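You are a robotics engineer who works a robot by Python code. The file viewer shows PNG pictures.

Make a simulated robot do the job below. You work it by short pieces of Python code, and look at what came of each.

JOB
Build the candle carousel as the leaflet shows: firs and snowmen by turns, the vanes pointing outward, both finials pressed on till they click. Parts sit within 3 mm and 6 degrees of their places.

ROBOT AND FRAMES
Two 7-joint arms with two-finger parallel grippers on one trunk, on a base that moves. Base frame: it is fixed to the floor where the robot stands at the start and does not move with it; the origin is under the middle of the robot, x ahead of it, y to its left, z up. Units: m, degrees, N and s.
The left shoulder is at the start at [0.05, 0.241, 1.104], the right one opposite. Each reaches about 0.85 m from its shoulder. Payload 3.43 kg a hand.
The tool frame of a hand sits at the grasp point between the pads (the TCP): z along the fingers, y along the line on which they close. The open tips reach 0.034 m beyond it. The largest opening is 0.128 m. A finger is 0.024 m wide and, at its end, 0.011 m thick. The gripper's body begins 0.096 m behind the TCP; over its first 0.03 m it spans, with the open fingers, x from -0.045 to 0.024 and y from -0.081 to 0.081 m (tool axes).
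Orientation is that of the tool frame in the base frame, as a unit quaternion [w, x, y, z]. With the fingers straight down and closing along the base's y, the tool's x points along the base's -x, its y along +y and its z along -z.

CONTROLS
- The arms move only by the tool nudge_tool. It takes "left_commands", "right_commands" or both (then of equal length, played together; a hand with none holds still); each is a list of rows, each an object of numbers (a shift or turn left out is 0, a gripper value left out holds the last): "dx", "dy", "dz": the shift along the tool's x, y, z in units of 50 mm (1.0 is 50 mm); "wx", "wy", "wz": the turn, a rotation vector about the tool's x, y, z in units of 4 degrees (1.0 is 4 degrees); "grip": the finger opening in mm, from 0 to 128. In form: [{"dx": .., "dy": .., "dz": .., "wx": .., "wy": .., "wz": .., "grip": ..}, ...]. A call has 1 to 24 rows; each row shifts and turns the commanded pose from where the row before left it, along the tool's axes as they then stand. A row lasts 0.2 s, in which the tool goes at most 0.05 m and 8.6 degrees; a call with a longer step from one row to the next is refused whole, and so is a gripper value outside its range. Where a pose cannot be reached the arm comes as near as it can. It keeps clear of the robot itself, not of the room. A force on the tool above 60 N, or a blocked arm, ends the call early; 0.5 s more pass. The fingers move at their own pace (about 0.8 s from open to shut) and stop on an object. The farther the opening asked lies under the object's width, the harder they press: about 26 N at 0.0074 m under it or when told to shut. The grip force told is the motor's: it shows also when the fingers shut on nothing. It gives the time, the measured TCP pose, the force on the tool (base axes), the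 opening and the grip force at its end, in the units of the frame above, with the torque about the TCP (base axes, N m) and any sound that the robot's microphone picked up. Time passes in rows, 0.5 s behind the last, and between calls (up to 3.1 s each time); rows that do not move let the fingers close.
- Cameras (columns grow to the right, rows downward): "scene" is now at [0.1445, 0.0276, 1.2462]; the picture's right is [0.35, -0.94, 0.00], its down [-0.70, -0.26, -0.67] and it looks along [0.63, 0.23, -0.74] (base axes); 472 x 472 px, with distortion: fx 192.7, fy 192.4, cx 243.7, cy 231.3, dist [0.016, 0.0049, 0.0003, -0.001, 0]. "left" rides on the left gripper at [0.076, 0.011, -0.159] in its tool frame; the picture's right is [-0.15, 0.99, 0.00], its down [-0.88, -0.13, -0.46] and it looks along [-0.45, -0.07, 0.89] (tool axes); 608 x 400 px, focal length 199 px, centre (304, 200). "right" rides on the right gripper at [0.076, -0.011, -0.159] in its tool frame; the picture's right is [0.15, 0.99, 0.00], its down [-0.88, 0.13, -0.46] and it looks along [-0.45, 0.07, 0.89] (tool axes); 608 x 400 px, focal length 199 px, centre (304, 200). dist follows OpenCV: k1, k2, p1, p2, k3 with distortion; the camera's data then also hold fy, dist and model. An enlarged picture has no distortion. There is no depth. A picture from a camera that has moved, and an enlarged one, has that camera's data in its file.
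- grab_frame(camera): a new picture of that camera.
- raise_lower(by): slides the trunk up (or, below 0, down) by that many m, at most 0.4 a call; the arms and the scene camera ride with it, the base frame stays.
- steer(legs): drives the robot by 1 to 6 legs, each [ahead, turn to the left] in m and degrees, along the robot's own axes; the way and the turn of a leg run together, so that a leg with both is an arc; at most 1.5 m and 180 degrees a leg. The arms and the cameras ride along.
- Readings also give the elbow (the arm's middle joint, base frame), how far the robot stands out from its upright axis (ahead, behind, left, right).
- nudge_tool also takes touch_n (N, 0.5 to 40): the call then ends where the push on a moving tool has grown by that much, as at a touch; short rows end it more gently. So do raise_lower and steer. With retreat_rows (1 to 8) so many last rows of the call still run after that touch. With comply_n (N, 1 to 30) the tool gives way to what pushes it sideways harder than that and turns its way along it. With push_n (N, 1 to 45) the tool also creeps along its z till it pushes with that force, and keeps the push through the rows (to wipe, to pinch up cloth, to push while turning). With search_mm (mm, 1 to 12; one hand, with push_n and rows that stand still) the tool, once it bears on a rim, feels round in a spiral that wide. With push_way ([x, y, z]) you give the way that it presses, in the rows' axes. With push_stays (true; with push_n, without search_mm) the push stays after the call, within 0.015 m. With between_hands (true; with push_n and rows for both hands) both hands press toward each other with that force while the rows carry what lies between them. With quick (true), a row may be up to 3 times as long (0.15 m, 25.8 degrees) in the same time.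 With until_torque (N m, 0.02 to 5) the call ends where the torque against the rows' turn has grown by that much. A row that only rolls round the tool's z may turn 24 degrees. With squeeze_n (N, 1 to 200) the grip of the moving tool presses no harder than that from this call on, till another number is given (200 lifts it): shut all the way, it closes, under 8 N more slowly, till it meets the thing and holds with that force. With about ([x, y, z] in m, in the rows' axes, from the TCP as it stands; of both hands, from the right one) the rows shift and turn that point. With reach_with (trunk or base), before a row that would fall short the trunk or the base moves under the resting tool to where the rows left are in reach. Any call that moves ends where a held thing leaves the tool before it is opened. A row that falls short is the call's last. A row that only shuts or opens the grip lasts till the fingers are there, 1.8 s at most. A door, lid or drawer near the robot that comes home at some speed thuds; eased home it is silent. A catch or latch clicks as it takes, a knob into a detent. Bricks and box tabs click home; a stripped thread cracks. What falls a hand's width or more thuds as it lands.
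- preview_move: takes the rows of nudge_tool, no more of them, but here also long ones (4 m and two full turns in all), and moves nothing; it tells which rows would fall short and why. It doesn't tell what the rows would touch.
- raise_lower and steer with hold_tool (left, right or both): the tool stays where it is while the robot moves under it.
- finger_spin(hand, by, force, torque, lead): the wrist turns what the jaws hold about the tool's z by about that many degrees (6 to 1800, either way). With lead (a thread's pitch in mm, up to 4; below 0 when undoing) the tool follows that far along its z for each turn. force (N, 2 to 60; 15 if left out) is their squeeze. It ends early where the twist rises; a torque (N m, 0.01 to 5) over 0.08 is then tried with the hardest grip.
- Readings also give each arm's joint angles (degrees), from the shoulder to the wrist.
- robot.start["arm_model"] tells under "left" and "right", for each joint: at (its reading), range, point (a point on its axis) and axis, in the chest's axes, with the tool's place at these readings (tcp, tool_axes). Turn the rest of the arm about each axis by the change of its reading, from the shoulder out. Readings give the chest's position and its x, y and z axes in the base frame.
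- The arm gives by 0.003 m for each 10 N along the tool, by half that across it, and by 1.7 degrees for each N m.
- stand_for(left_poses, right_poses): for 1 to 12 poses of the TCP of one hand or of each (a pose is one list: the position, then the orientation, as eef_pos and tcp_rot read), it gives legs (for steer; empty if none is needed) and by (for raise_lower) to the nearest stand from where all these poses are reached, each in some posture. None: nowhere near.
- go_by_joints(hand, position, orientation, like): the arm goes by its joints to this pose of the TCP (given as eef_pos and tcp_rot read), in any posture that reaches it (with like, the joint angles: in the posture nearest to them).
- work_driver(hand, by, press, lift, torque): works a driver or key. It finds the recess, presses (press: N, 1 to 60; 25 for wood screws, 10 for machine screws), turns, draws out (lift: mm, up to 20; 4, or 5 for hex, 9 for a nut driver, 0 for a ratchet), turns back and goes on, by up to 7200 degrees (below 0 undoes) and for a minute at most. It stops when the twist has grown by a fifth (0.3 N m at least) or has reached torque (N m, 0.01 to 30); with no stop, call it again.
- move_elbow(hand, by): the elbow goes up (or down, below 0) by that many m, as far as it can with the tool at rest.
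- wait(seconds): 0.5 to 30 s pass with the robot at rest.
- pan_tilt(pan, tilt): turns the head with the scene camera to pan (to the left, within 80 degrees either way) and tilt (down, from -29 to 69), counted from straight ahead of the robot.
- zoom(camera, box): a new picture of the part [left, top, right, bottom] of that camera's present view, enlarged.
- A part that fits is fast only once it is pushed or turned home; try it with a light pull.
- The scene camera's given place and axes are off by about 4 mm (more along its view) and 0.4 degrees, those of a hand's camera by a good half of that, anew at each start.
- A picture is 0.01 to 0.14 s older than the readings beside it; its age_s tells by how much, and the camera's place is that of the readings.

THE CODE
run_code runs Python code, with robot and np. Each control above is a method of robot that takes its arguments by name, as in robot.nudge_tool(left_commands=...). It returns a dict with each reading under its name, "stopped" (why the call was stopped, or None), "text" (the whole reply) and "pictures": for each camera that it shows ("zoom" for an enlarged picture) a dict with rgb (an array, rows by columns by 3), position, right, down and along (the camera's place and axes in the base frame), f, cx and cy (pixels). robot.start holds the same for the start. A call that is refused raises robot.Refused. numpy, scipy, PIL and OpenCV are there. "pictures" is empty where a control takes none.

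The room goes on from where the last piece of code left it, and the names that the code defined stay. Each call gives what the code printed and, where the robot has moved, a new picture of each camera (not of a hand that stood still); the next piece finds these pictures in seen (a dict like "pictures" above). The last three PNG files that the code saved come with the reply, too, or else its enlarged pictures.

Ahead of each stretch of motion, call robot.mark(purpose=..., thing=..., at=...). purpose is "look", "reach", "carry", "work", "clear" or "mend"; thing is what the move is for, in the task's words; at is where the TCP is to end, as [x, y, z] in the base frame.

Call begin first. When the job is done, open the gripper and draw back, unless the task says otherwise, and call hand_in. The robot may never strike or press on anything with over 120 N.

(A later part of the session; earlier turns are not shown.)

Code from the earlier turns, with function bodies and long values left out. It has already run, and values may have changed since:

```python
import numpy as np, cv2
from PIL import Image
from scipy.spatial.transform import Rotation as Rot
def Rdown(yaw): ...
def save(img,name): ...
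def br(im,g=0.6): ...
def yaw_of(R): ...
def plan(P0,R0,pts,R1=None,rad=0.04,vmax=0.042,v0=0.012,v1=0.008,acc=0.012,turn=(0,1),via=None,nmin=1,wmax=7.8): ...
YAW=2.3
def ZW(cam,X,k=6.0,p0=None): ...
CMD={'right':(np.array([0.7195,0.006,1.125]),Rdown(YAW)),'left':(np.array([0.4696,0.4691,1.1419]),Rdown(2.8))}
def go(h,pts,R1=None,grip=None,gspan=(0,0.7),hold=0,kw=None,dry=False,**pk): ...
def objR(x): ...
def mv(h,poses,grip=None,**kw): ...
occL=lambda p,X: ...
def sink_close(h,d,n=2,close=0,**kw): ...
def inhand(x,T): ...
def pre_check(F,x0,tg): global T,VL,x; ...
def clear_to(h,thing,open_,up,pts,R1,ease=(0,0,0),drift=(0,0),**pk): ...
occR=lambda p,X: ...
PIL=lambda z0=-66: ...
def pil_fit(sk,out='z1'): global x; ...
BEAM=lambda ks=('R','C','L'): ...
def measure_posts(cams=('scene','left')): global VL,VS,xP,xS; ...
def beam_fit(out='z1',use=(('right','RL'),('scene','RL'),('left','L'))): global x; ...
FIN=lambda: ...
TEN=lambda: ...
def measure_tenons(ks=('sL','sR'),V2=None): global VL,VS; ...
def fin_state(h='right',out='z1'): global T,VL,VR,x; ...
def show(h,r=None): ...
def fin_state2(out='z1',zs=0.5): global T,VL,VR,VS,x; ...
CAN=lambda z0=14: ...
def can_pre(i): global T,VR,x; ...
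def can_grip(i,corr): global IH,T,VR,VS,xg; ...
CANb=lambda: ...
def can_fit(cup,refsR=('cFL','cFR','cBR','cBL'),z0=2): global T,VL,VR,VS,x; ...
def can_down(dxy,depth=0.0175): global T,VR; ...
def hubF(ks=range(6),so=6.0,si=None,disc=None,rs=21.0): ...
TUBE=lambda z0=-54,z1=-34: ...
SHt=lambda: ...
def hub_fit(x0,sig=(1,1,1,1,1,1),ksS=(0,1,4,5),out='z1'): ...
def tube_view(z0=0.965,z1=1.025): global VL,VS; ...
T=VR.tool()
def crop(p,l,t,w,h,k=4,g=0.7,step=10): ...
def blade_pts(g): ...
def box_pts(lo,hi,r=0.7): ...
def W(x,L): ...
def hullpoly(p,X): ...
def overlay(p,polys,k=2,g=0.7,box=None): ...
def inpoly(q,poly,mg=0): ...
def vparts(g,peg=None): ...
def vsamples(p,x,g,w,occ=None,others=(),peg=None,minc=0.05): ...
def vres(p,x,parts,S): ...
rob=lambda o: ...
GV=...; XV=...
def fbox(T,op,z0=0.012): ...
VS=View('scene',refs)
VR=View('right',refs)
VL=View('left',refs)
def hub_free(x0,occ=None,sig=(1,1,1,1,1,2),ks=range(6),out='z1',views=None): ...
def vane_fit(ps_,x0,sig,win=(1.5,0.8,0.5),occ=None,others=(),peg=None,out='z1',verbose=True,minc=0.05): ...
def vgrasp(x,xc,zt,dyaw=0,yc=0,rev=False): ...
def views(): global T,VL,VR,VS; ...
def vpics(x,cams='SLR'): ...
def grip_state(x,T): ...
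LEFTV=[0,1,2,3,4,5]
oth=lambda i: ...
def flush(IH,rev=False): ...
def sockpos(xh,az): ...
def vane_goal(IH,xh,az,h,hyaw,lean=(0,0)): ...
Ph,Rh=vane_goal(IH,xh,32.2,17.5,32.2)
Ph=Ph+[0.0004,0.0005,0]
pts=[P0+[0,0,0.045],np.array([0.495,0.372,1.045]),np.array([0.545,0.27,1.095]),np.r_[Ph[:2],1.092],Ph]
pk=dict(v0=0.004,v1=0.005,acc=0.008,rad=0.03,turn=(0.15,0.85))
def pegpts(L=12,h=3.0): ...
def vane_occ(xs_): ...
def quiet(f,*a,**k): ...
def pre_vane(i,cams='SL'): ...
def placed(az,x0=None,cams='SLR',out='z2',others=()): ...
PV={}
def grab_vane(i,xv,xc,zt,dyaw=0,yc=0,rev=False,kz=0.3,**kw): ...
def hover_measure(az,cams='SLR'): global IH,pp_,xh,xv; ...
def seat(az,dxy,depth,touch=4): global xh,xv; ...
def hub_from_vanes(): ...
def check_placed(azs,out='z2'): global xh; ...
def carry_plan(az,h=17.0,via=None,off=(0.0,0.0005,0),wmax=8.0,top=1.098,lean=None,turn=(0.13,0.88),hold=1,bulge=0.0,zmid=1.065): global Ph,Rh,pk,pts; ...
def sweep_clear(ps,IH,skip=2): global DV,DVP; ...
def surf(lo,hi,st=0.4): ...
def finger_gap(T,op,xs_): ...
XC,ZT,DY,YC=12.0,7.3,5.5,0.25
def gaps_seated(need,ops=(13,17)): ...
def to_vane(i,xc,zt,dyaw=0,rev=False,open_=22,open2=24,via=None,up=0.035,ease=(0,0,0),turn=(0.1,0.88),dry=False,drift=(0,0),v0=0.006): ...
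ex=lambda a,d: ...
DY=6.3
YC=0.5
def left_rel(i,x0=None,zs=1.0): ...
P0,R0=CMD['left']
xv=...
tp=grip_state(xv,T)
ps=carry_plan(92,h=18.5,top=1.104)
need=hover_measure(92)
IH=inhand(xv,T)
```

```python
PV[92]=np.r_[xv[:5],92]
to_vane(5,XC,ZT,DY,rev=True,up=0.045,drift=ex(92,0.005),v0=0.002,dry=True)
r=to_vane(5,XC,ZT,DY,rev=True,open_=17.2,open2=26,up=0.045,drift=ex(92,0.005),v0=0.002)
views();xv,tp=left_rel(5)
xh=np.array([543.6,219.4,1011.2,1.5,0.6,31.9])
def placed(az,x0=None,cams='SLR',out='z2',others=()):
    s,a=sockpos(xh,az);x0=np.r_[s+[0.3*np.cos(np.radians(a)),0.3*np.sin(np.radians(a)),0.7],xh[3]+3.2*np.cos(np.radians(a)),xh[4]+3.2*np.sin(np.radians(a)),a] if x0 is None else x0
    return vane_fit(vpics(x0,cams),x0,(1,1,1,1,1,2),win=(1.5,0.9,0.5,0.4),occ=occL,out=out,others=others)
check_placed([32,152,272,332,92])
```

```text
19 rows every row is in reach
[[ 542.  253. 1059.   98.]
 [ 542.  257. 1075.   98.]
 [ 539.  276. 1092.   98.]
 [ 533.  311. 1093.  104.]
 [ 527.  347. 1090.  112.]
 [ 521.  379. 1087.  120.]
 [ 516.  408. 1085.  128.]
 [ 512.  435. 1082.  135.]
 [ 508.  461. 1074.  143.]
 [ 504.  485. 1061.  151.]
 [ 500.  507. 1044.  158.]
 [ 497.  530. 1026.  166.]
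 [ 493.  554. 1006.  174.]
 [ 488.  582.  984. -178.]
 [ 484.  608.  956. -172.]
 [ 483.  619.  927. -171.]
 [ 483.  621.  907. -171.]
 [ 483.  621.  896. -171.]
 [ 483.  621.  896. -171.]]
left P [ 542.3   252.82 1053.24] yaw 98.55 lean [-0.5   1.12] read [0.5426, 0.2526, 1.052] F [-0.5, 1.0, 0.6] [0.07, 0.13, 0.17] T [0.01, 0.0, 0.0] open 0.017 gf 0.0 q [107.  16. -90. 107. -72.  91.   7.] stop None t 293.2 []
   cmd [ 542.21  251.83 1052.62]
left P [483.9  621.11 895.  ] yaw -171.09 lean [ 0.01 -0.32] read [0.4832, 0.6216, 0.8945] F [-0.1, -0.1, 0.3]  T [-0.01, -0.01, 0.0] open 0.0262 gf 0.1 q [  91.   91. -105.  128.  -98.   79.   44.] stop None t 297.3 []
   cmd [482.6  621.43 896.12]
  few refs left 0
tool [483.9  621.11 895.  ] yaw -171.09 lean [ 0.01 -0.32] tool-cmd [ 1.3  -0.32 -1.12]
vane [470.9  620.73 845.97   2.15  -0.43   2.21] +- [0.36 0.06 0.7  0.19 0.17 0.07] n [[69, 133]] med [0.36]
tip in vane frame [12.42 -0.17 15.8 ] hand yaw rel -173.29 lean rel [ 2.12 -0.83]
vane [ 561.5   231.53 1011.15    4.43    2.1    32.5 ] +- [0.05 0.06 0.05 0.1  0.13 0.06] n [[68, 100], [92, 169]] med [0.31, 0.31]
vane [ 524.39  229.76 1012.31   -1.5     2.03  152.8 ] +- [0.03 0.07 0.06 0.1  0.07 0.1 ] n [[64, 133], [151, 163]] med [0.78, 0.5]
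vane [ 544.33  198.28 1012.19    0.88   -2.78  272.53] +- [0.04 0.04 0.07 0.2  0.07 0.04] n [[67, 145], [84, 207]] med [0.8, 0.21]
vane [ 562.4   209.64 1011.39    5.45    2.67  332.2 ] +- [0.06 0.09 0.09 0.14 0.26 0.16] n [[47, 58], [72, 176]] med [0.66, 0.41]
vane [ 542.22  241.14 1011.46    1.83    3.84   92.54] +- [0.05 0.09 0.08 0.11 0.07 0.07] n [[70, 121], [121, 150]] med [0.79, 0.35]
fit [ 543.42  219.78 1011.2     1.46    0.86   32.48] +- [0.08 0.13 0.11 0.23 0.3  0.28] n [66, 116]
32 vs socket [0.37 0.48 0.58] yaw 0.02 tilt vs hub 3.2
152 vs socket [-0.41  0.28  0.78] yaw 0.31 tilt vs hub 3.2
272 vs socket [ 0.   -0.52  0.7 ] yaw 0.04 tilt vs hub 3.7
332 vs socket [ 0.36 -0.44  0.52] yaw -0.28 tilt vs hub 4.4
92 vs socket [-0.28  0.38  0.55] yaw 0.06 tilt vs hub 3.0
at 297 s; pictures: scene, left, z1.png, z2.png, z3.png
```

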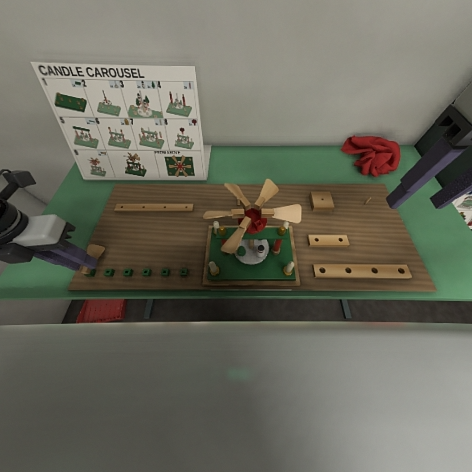

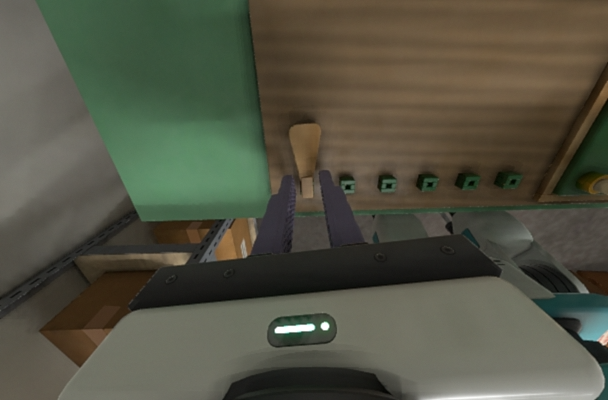

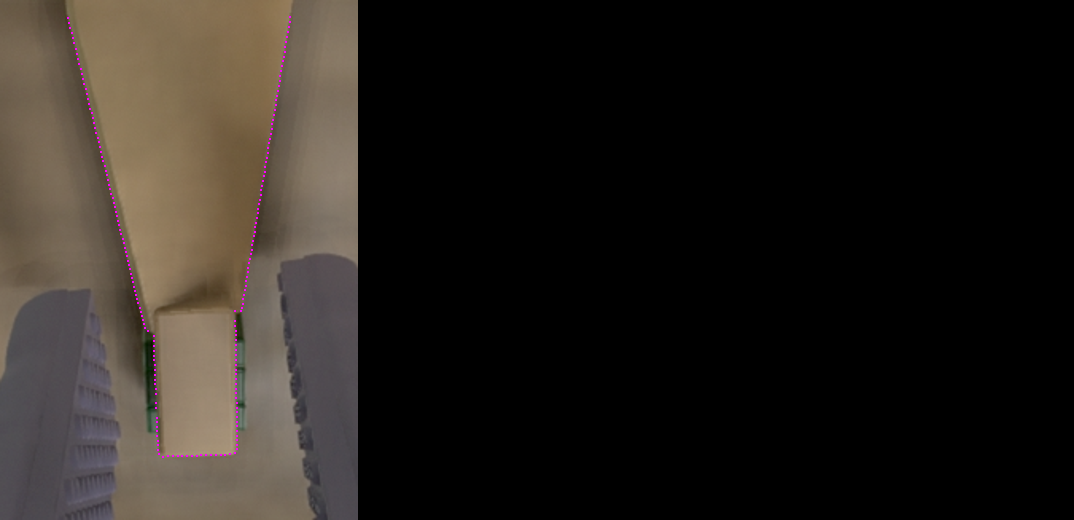

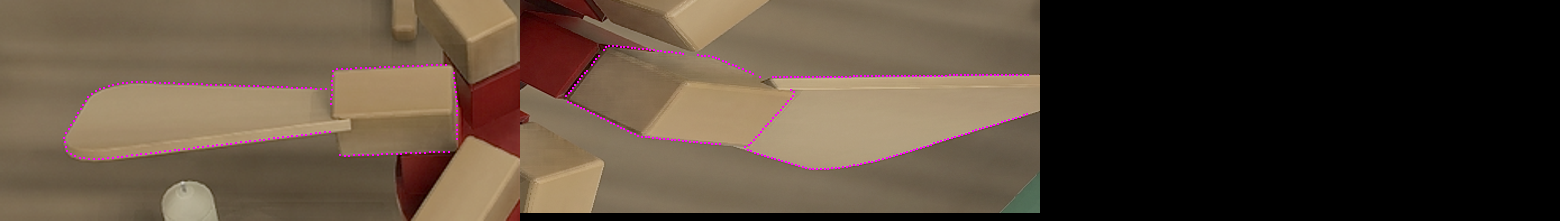

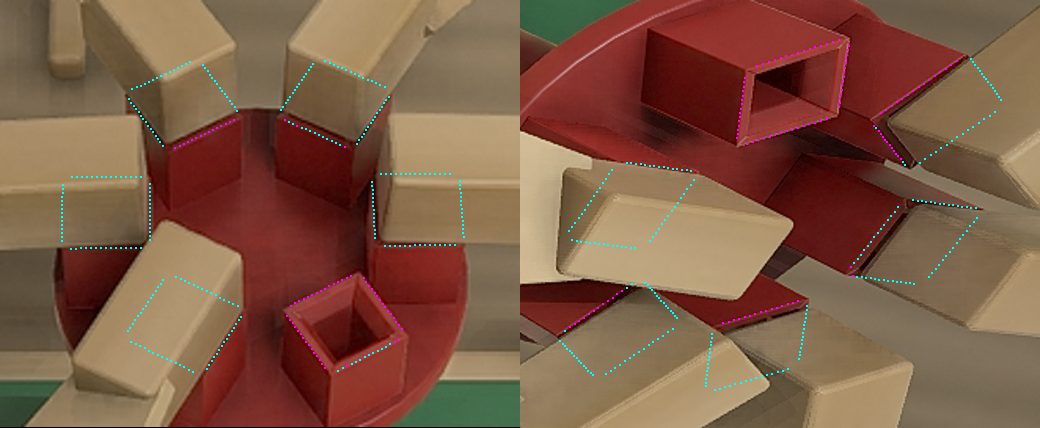

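```python
tgt,_=vgrasp(xv,XC+0.1,ZT+0.2,DY,YC,True);err=T[0]-CMD['left'][0]
d=tgt-CMD['left'][0]-err*[0.7,0.7,0.8];print(d*1000)
ih0=inhand(xv,T)
r=sink_close('left',d)
views()
xv=vane_fit(vpics(XV[5],'L'),xv-[0,0,0,1,0,0.3],(1,1,0.4,0.7,0.5,1),win=(1.8,1.0,0.5),occ=occL);tp=grip_state(xv,T)
save(br(vpics(XV[5],'S')[0]['rgb'],0.7),'z2')
```

```text
[-0.2655  0.4354 -8.4992]
left P [484.35 622.43 887.43] yaw -171.14 lean [ 0.13 -0.3 ] read [0.4813, 0.6225, 0.8861] F [0.8, 1.9, 0.1] [0.26, 0.5, -0.07] T [0.03, 0.04, -0.04] open 0.0132 gf 26.1 q [  90.   90. -106.  128.  -99.   77.   44.] stop None t 298.7 []
   cmd [482.33 621.87 887.62]
  few refs left 0
tool [484.35 622.43 887.43] yaw -171.14 lean [ 0.13 -0.3 ] tool-cmd [ 2.02  0.56 -0.19]
vane [470.93 621.17 845.92   1.69  -1.07   2.7 ] +- [0.23 0.1  0.38 0.52 0.36 0.1 ] n [[52, 108]] med [0.38]
tip in vane frame [13.31  0.6   8.19] hand yaw rel -173.83 lean rel [ 1.76 -1.46]
at 299 s; pictures: scene, left, z1.png, z2.png
```

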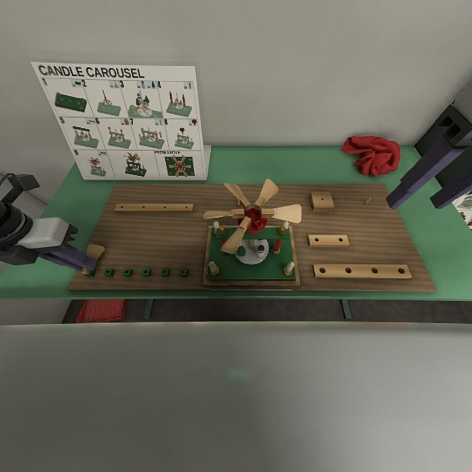

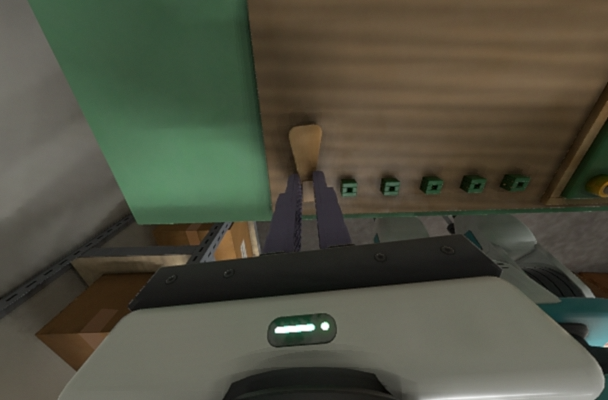

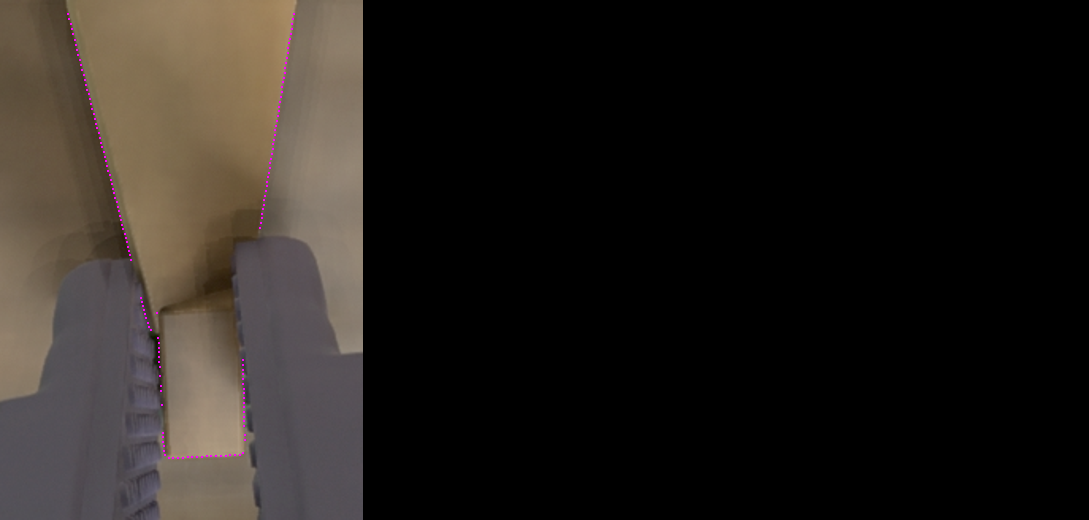

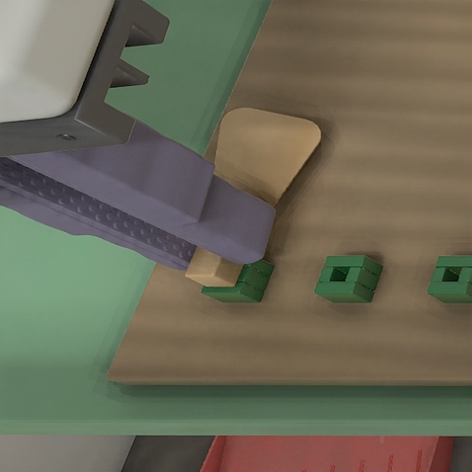

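```python
xv[4]=-0.3
IH=inhand(xv,T)
ps=carry_plan(212,h=18.5,top=1.106,wmax=8.45,hold=0,turn=(0.09,0.91));print(len(ps));sweep_clear(ps,IH)
```

```text
24 rows every row is in reach
[[ 482.  622.  896. -171.]
 [ 482.  621.  913. -171.]
 [ 484.  614.  937. -172.]
 [ 487.  594.  963. -179.]
 [ 490.  574.  985.  172.]
 [ 493.  556. 1005.  164.]
 [ 496.  540. 1023.  156.]
 [ 498.  525. 1039.  147.]
 [ 501.  509. 1055.  139.]
 [ 503.  491. 1065.  131.]
 [ 504.  471. 1072.  122.]
 [ 506.  451. 1076.  114.]
 [ 507.  431. 1081.  106.]
 [ 508.  410. 1085.   97.]
 [ 510.  390. 1090.   89.]
 [ 511.  368. 1094.   81.]
 [ 512.  346. 1099.   72.]
 [ 514.  322. 1103.   64.]
 [ 515.  296. 1106.   56.]
 [ 515.  267. 1106.   48.]
 [ 516.  234. 1106.   40.]
 [ 516.  209. 1098.   39.]
 [ 516.  202. 1082.   39.]
 [ 516.  202. 1072.   39.]]
24
gaps mm [327. 311. 283. 251. 222. 197. 174. 152. 130. 106.  85.  65.  50.  41.
  40.  44.  33.  25.  25.  25.  17.   9.   7.]
at 299 s; pictures: scene
```

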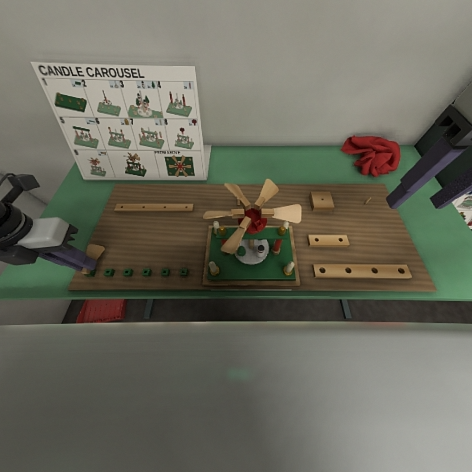

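```python
robot.mark(purpose='carry',thing='vane',at=[float(v) for v in Ph-[0,0,0.0185]])
xh5=xh.copy()
r=go('left',pts,Rh,hold=0,**pk);LEFTV.remove(5)
need=hover_measure(212)
grip_state(xv,T);gaps_seated(need)
print('by earlier hub fit',(sockpos(xh5,212)[0]-W(xv,np.array([0,0,-13.]))*1000).round(2))
```

```text
left P [ 515.71  202.68 1072.78] yaw 38.69 lean [-2.58 -0.91] read [0.5163, 0.2026, 1.0718] F [-0.1, 0.9, -0.4]  T [-0.05, -0.02, 0.01] open 0.0132 gf 26.0 q [106.   8. -84. 103. -70.  93. -48.] stop None t 303.9 []
   cmd [ 516.4   201.98 1072.38] cam-cmd [-0.69  0.7   0.4 ] read-cmd [-0.1   0.62 -0.58] rows 24
   left cBL dropped 0.25 [11.3601  7.5025]
   left cBR dropped 0.18 [10.6494  7.2425]
left resect [ 0.1  -0.19  0.1  -0.   -0.02 -0.  ] n 2 res px 0.04
tool [ 515.85  202.44 1072.88] yaw 38.68 lean [-2.56 -0.93] tool-cmd [-0.55  0.45  0.5 ]
pred [ 525.2   209.38 1030.82    0.68    0.54 -147.49]
vane [ 524.56  208.7  1031.3     0.64    1.72 -147.7 ] +- [0.05 0.05 0.06 0.1  0.06 0.07] n [[1, 144, 0], [45, 107, 0], [26, 76, 18]] med [0.77, 1.12, 0.26]
fit [ 543.26  219.25 1012.18    0.35    0.12   32.4 ] +- [0.1  0.17 0.13 0.39 0.39 0.38] n [19, 69, 19]
socket [ 525.53  208.   1012.31] az 212.40 peg tip [ 524.41  208.31 1018.31] need [ 1.12 -0.3  -6.  ] by pred [ 0.49 -1.26 -5.51]
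tip in vane frame [12.47  0.44  7.6 ] hand yaw rel -173.60 lean rel [ 1.2 -1.7]
finger gaps when seated [array([5.11, 2.61]), array([4.29, 1.44])]
by earlier hub fit [ 1.3   0.2  -6.49]
at 304 s; pictures: scene, left, z1.png, z2.png
```

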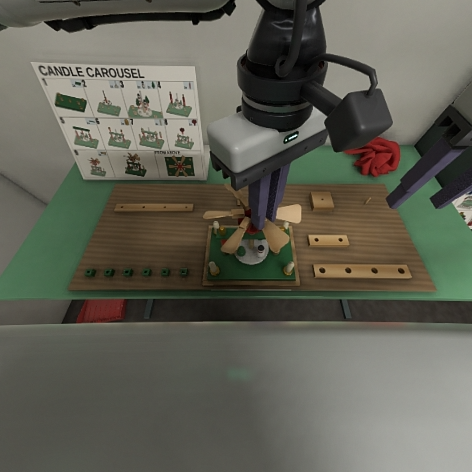

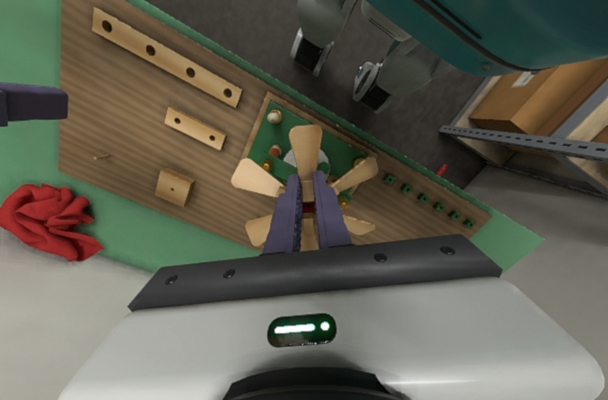

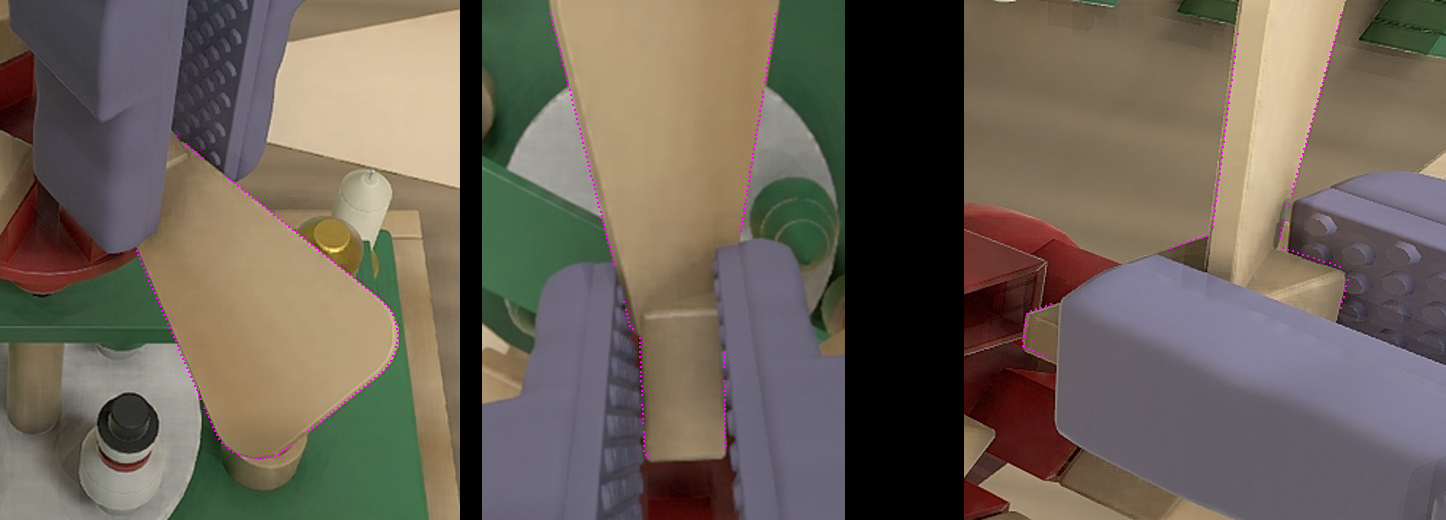

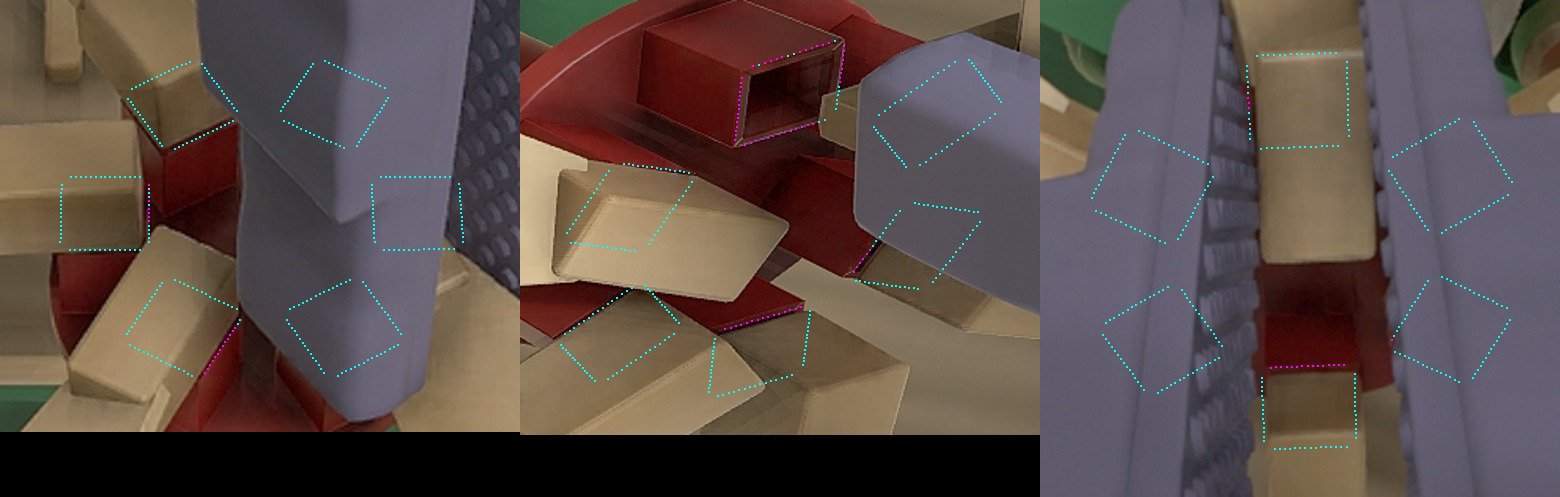

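```python
IH=inhand(xv,T);xh=xh5.copy()
seat(212,(0.0007,-0.0005),0.0213,touch=3.5)
grip_state(xv,T);print([finger_gap(T,op,list(PV.values())) for op in(13,17)])
```

```text
left P [ 516.31  201.32 1053.94] yaw 38.82 lean [-2.61 -0.92] read [0.5178, 0.2028, 1.0537] F [-0.2, 0.2, -0.2]  T [0.03, 0.0, 0.0] open 0.0132 gf 26.5 q [104.   8. -86. 104. -73.  91. -47.] stop stopped in row 13 (left hand): the force on the tool changed by as much as was asked; the commanded pose now lies on the row's line, as far along as the tool got t 307.4 []
   cmd [ 517.06  202.06 1053.82]
   left cBL dropped 0.32 [11.3554  7.1627]
   left cBR dropped 0.22 [11.5096  7.4082]
left resect [ 0.65  0.36 -0.28 -0.07 -0.03  0.06] n 2 res px 0.21
tool [ 517.17  201.72 1053.74] yaw 38.76 lean [-2.56 -0.88] tool-cmd [ 0.07  0.24 -0.08]
pred [ 525.88  208.03 1012.17    0.64    1.67 -147.63]
vane [ 526.05  208.22 1011.92    0.57    1.74 -147.69] +- [0.05 0.05 0.08 0.12 0.07 0.06] n [[1, 136], [44, 108], [20, 93]] med [0.27, 0.53, 0.18]
fit [ 543.81  220.   1011.16    1.43    0.86   32.59] +- [0.51 0.71 0.47 0.96 0.87 1.28] n [3, 19, 5]
vane - socket [-0.08 -0.48  0.14] yaw -360.27
tip in vane frame [12.72  0.54  7.85] hand yaw rel -173.53 lean rel [ 1.22 -1.79]
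[array([5.36, 2.39]), array([4.54, 1.21])]
at 307 s; pictures: scene, left, z1.png, z2.png
```

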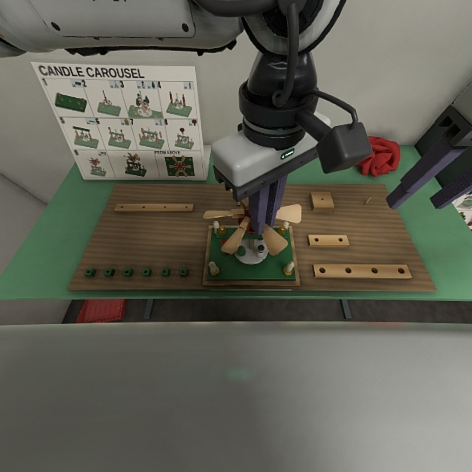

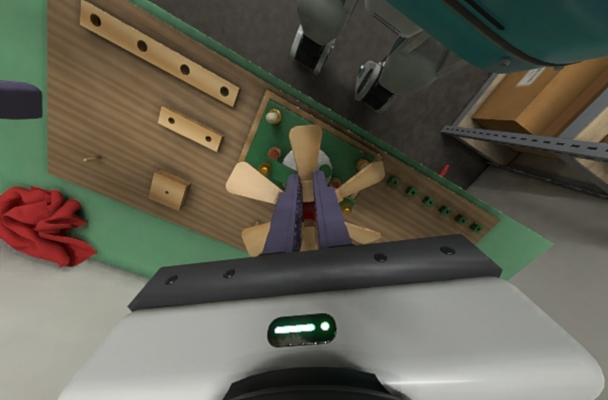

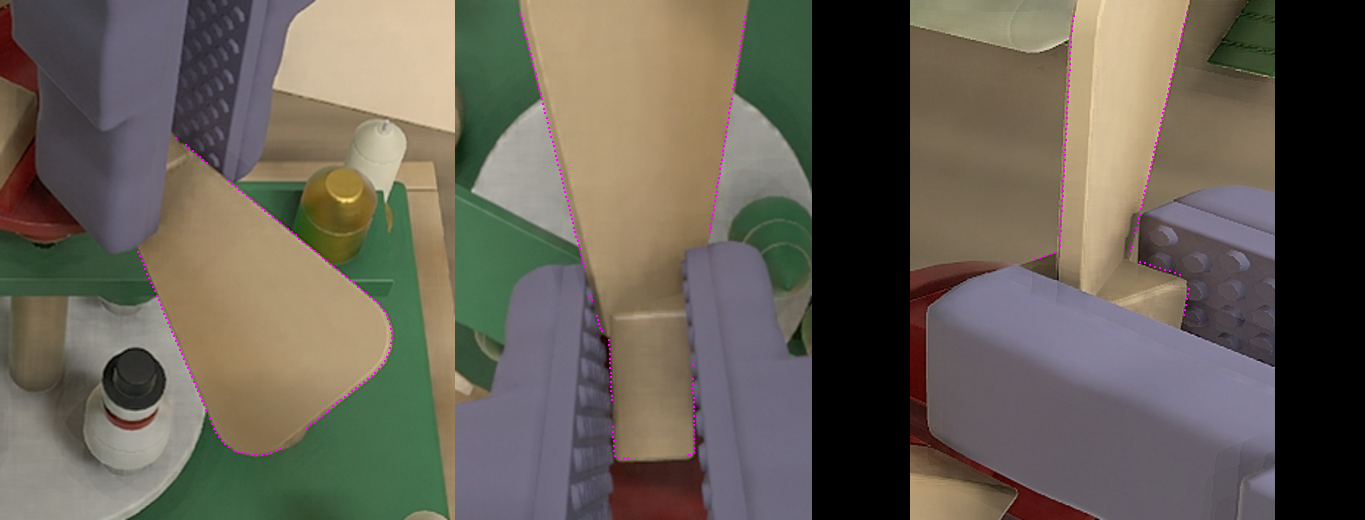

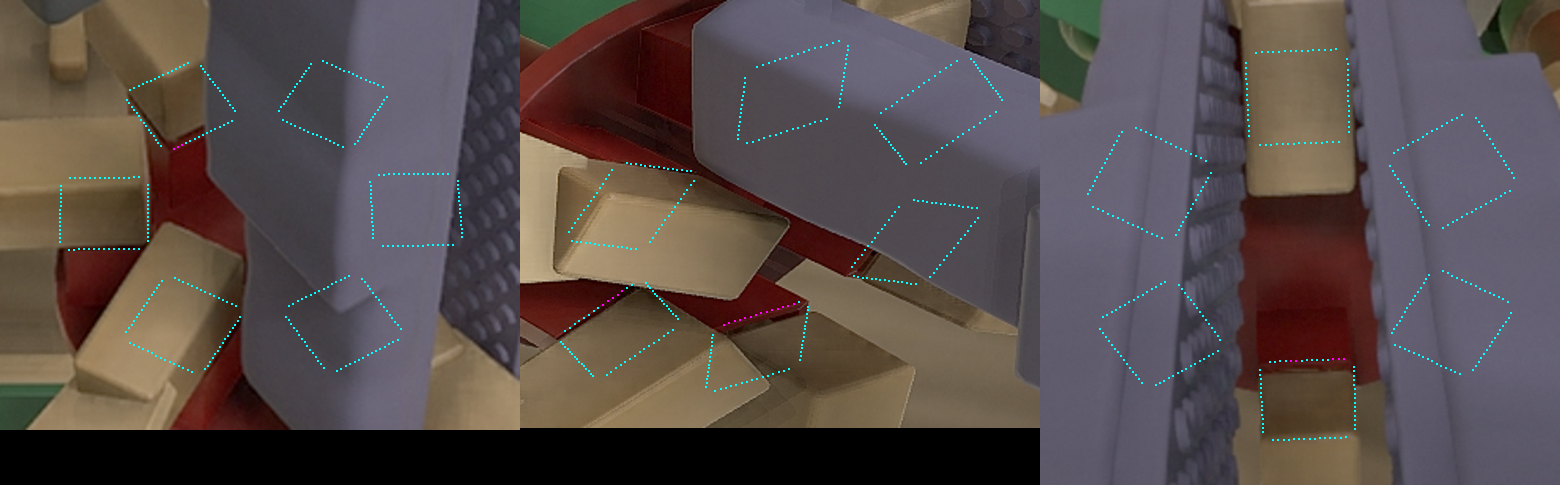

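```python
PV[212]=np.r_[xv[:5],212]
P0,R0=CMD['left'];park=np.array([0.53,0.49,1.10])
robot.mark(purpose='clear',thing='vane',at=[float(v) for v in park])
P1=P0+[-0.0019,-0.0012,0.0002]
path=plan(P1,R0,[P1+[*ex(212,0.005),0.055],park],Rdown(YAW),v0=0.002,v1=0.008,acc=0.010,rad=0.04,turn=(0.2,1.0))
poses=[(P1,R0),(P1,R0)]+path;g=[None,17.2]+[17.2]*4+[64]*(len(path)-4)
print(np.array([np.r_[p[0]*1000,yaw_of(p[1])] for p in poses]).round(0))
r=mv('left',poses,grip=g)
views()
xh=np.array([541.6,218.5,1011.2,0.1,0.1,32.4])
for az in PV: PV[az]=np.r_[sockpos(xh,az)[0],0,0,az]
for az in list(PV): PV[az]=placed(az,cams='SLR',out='z2' if az==332 else None,others=[W(x,L) for a_,x in PV.items() if a_!=az for L in vparts(GV)])
xh=hub_from_vanes();print(xh.round(2))
for az,x in PV.items():
    s,a=sockpos(xh,az);rel=(Rot.from_euler('z',a,degrees=True).inv()*objR(x)).as_rotvec();print(az,'vs socket',(x[:3]-s).round(2),'turn about radial, tangential, up',np.degrees(rel).round(1),'total %.1f'%np.degrees(np.linalg.norm(rel)))
```

```text
[[ 515.  200. 1054.   39.]
 [ 515.  200. 1054.   39.]
 [ 515.  200. 1060.   39.]
 [ 514.  200. 1075.   39.]
 [ 512.  207. 1097.   39.]
 [ 513.  236. 1108.   38.]
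 [ 516.  274. 1107.   33.]
 [ 519.  313. 1105.   28.]
 [ 521.  352. 1104.   21.]
 [ 524.  392. 1103.   15.]
 [ 526.  429. 1102.    9.]
 [ 528.  458. 1101.    6.]
 [ 529.  478. 1100.    3.]
 [ 530.  490. 1100.    2.]]
left P [ 530.65  491.47 1100.65] yaw 2.20 lean [ 0.24 -0.2 ] read [0.5299, 0.4908, 1.1004] F [0.1, -0.3, 0.0]  T [0.02, 0.03, -0.05] open 0.0641 gf 0.0 q [ 103.   61.  -76.  122.  -71.  108. -116.] stop None t 311.1 []
   cmd [ 530.  490. 1100.]
   left cFR dropped 0.18 [10.9449  7.6373]
   left cBR dropped 0.23 [11.6334  7.2042]
left resect [-0.15 -0.44  0.05  0.03 -0.03 -0.05] n 2 res px 0.32
tool [ 530.39  490.93 1100.66] yaw 2.23 lean [ 0.2  -0.25] tool-cmd [0.39 0.93 0.66]
vane [ 560.01  229.97 1012.      3.32    1.39   32.96] +- [0.04 0.04 0.04 0.08 0.1  0.05] n [[68, 102], [67, 121], [89, 170]] med [0.68, 0.66, 0.31]
vane [ 523.    228.27 1012.08   -2.42    1.5   153.08] +- [0.03 0.04 0.04 0.07 0.06 0.06] n [[62, 136], [50, 133], [120, 164]] med [0.7, 1.24, 0.5]
vane [ 543.26  196.82 1012.01    0.26   -3.47  272.91] +- [0.04 0.03 0.06 0.17 0.06 0.04] n [[66, 146], [76, 62], [78, 208]] med [1.28, 0.81, 0.29]
vane [ 561.1   208.47 1011.83    3.32   -1.5   332.98] +- [0.04 0.04 0.04 0.09 0.13 0.06] n [[61, 91], [61, 91], [76, 165]] med [0.36, 0.73, 0.25]
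vane [ 540.95  239.97 1011.62    0.55    2.98   93.04] +- [0.04 0.06 0.06 0.1  0.07 0.07] n [[70, 122], [57, 130], [113, 155]] med [0.73, 0.78, 0.32]
vane [ 524.09  206.58 1012.11   -2.51   -1.79  212.92] +- [0.03 0.04 0.04 0.07 0.08 0.05] n [[53, 154], [70, 182], [98, 94]] med [0.78, 0.72, 0.55]
[ 542.08  218.35 1011.2     0.44    0.03   32.98]
32 vs socket [0.31 0.18 0.94] turn about radial, tangential, up [ 0.6  3.5 -0. ] total 3.6
152 vs socket [-0.37  0.37  0.75] turn about radial, tangential, up [0.2 2.8 0.1] total 2.9
272 vs socket [ 0.09 -0.56  0.81] turn about radial, tangential, up [-0.1  3.5 -0.1] total 3.5
332 vs socket [ 0.31 -0.34  0.77] turn about radial, tangential, up [-0.2  3.6 -0. ] total 3.6
92 vs socket [-0.03  0.65  0.43] turn about radial, tangential, up [0.7 2.9 0.1] total 3.0
212 vs socket [-0.38 -0.33  0.77] turn about radial, tangential, up [-0.1  3.1 -0.1] total 3.1
at 311 s; pictures: scene, left, z2.png
```

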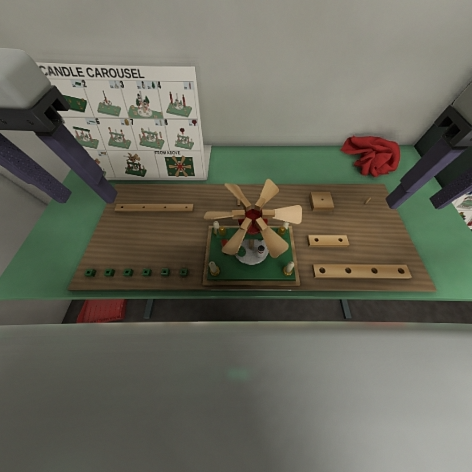

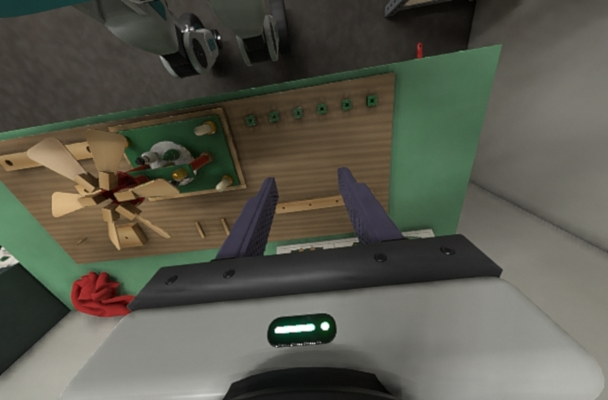

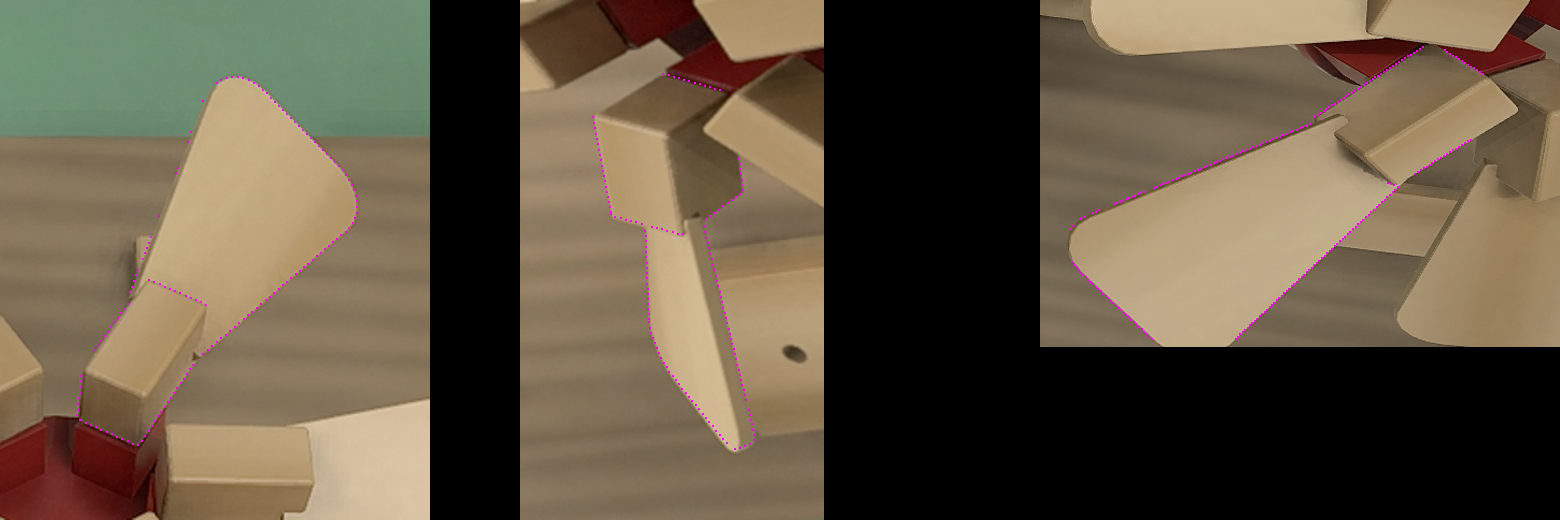

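```python
s,a=sockpos(xh,332);ot=[W(x,L) for a_,x in PV.items() if a_!=332 for L in vparts(GV)]
for roll in(-4,-2,2,4):
    l=3.4*np.array(ex(a,1))+roll*np.array(ex(a+90,1))
    x=vane_fit(vpics(PV[332],'SLR'),np.r_[PV[332][:3],l,a],(1,1,1,2,2,2),win=(1.0,0.6,0.4),occ=occL,others=ot,out=None)
    rel=(Rot.from_euler('z',a,degrees=True).inv()*objR(x)).as_rotvec();print('   ',roll,np.degrees(rel).round(1),'total %.1f'%np.degrees(np.linalg.norm(rel)))
c=np.array([0.5415,0.2185,0.94])
p1=ZW('scene',c,k=3.6,p0=VS.p0);p2=ZW('left',c,k=2.0,p0=VL.p0);p3=ZW('right',c,k=1.7,p0=VR.p0)
for p,n in((p1,'z1'),(p2,'z2'),(p3,'z3')):
    save(np.array(Image.fromarray(br(p['rgb'],0.75)).resize((p['rgb'].shape[1]*2,p['rgb'].shape[0]*2),Image.BICUBIC)),n)
```

```text
vane [ 561.1   208.47 1011.84    3.29   -1.56  332.97] +- [0.04 0.04 0.04 0.08 0.13 0.06] n [[61, 85], [62, 91], [75, 175]] med [0.33, 0.72, 0.22]
    -4 [-0.1  3.6 -0. ] total 3.6
vane [ 561.1   208.46 1011.83    3.29   -1.55  332.98] +- [0.04 0.04 0.04 0.08 0.13 0.06] n [[61, 85], [62, 92], [75, 175]] med [0.34, 0.61, 0.22]
    -2 [-0.1  3.6 -0. ] total 3.6
vane [ 561.1   208.47 1011.84    3.3    -1.53  332.98] +- [0.04 0.04 0.04 0.09 0.13 0.06] n [[61, 85], [63, 92], [74, 172]] med [0.3, 0.7, 0.29]
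    2 [-0.1  3.6 -0. ] total 3.6
vane [ 560.95  208.11 1011.88    4.62    2.12  332.89] +- [0.05 0.05 0.05 0.12 0.24 0.11] n [[49, 67], [61, 20], [74, 183]] med [1.09, 0.77, 0.76]
    4 [-4.   3.1 -0.1] total 5.1
at 311 s; pictures: z1.png, z2.png, z3.png
```

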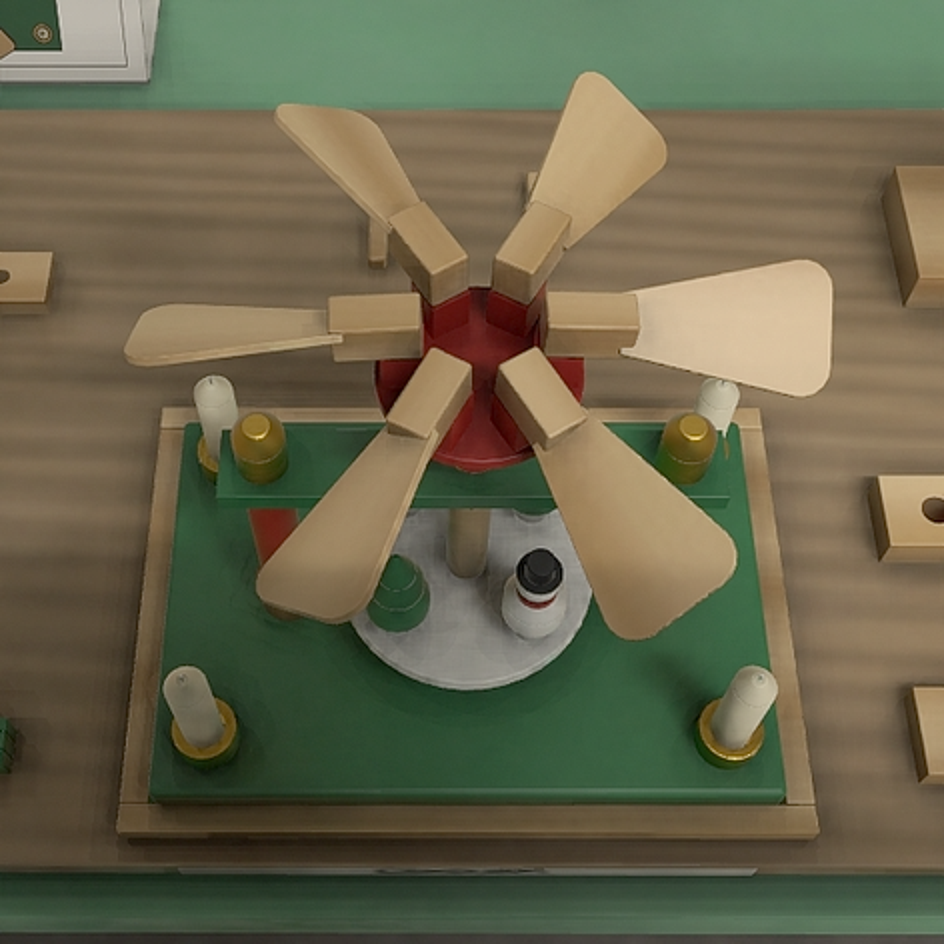

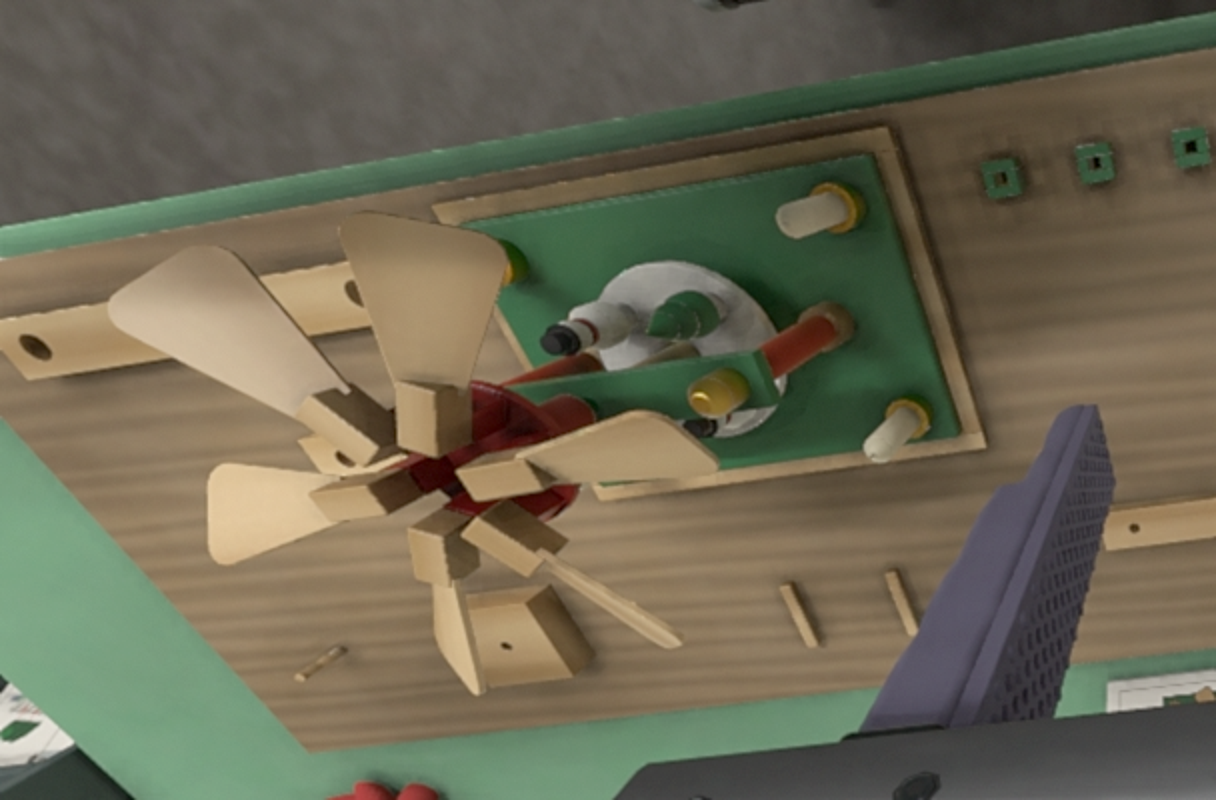

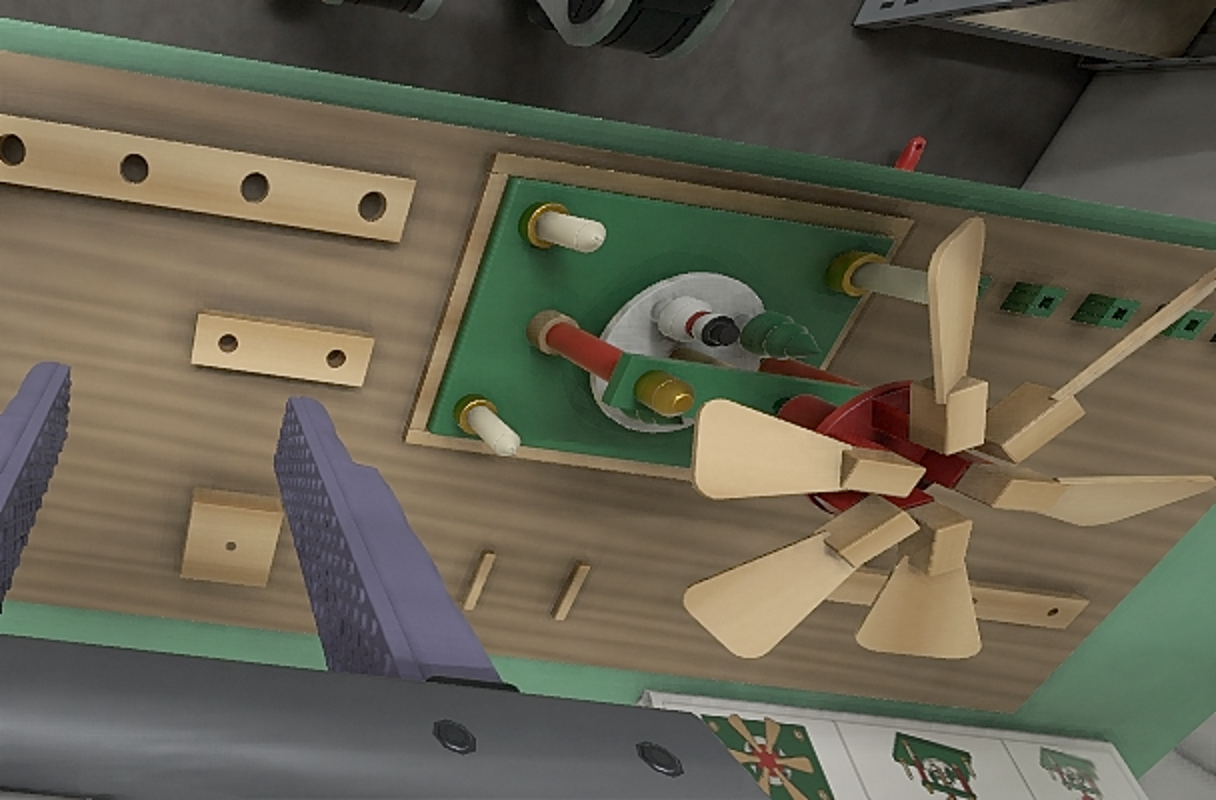

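Request:
hand_in()

```text
Handed in.
```

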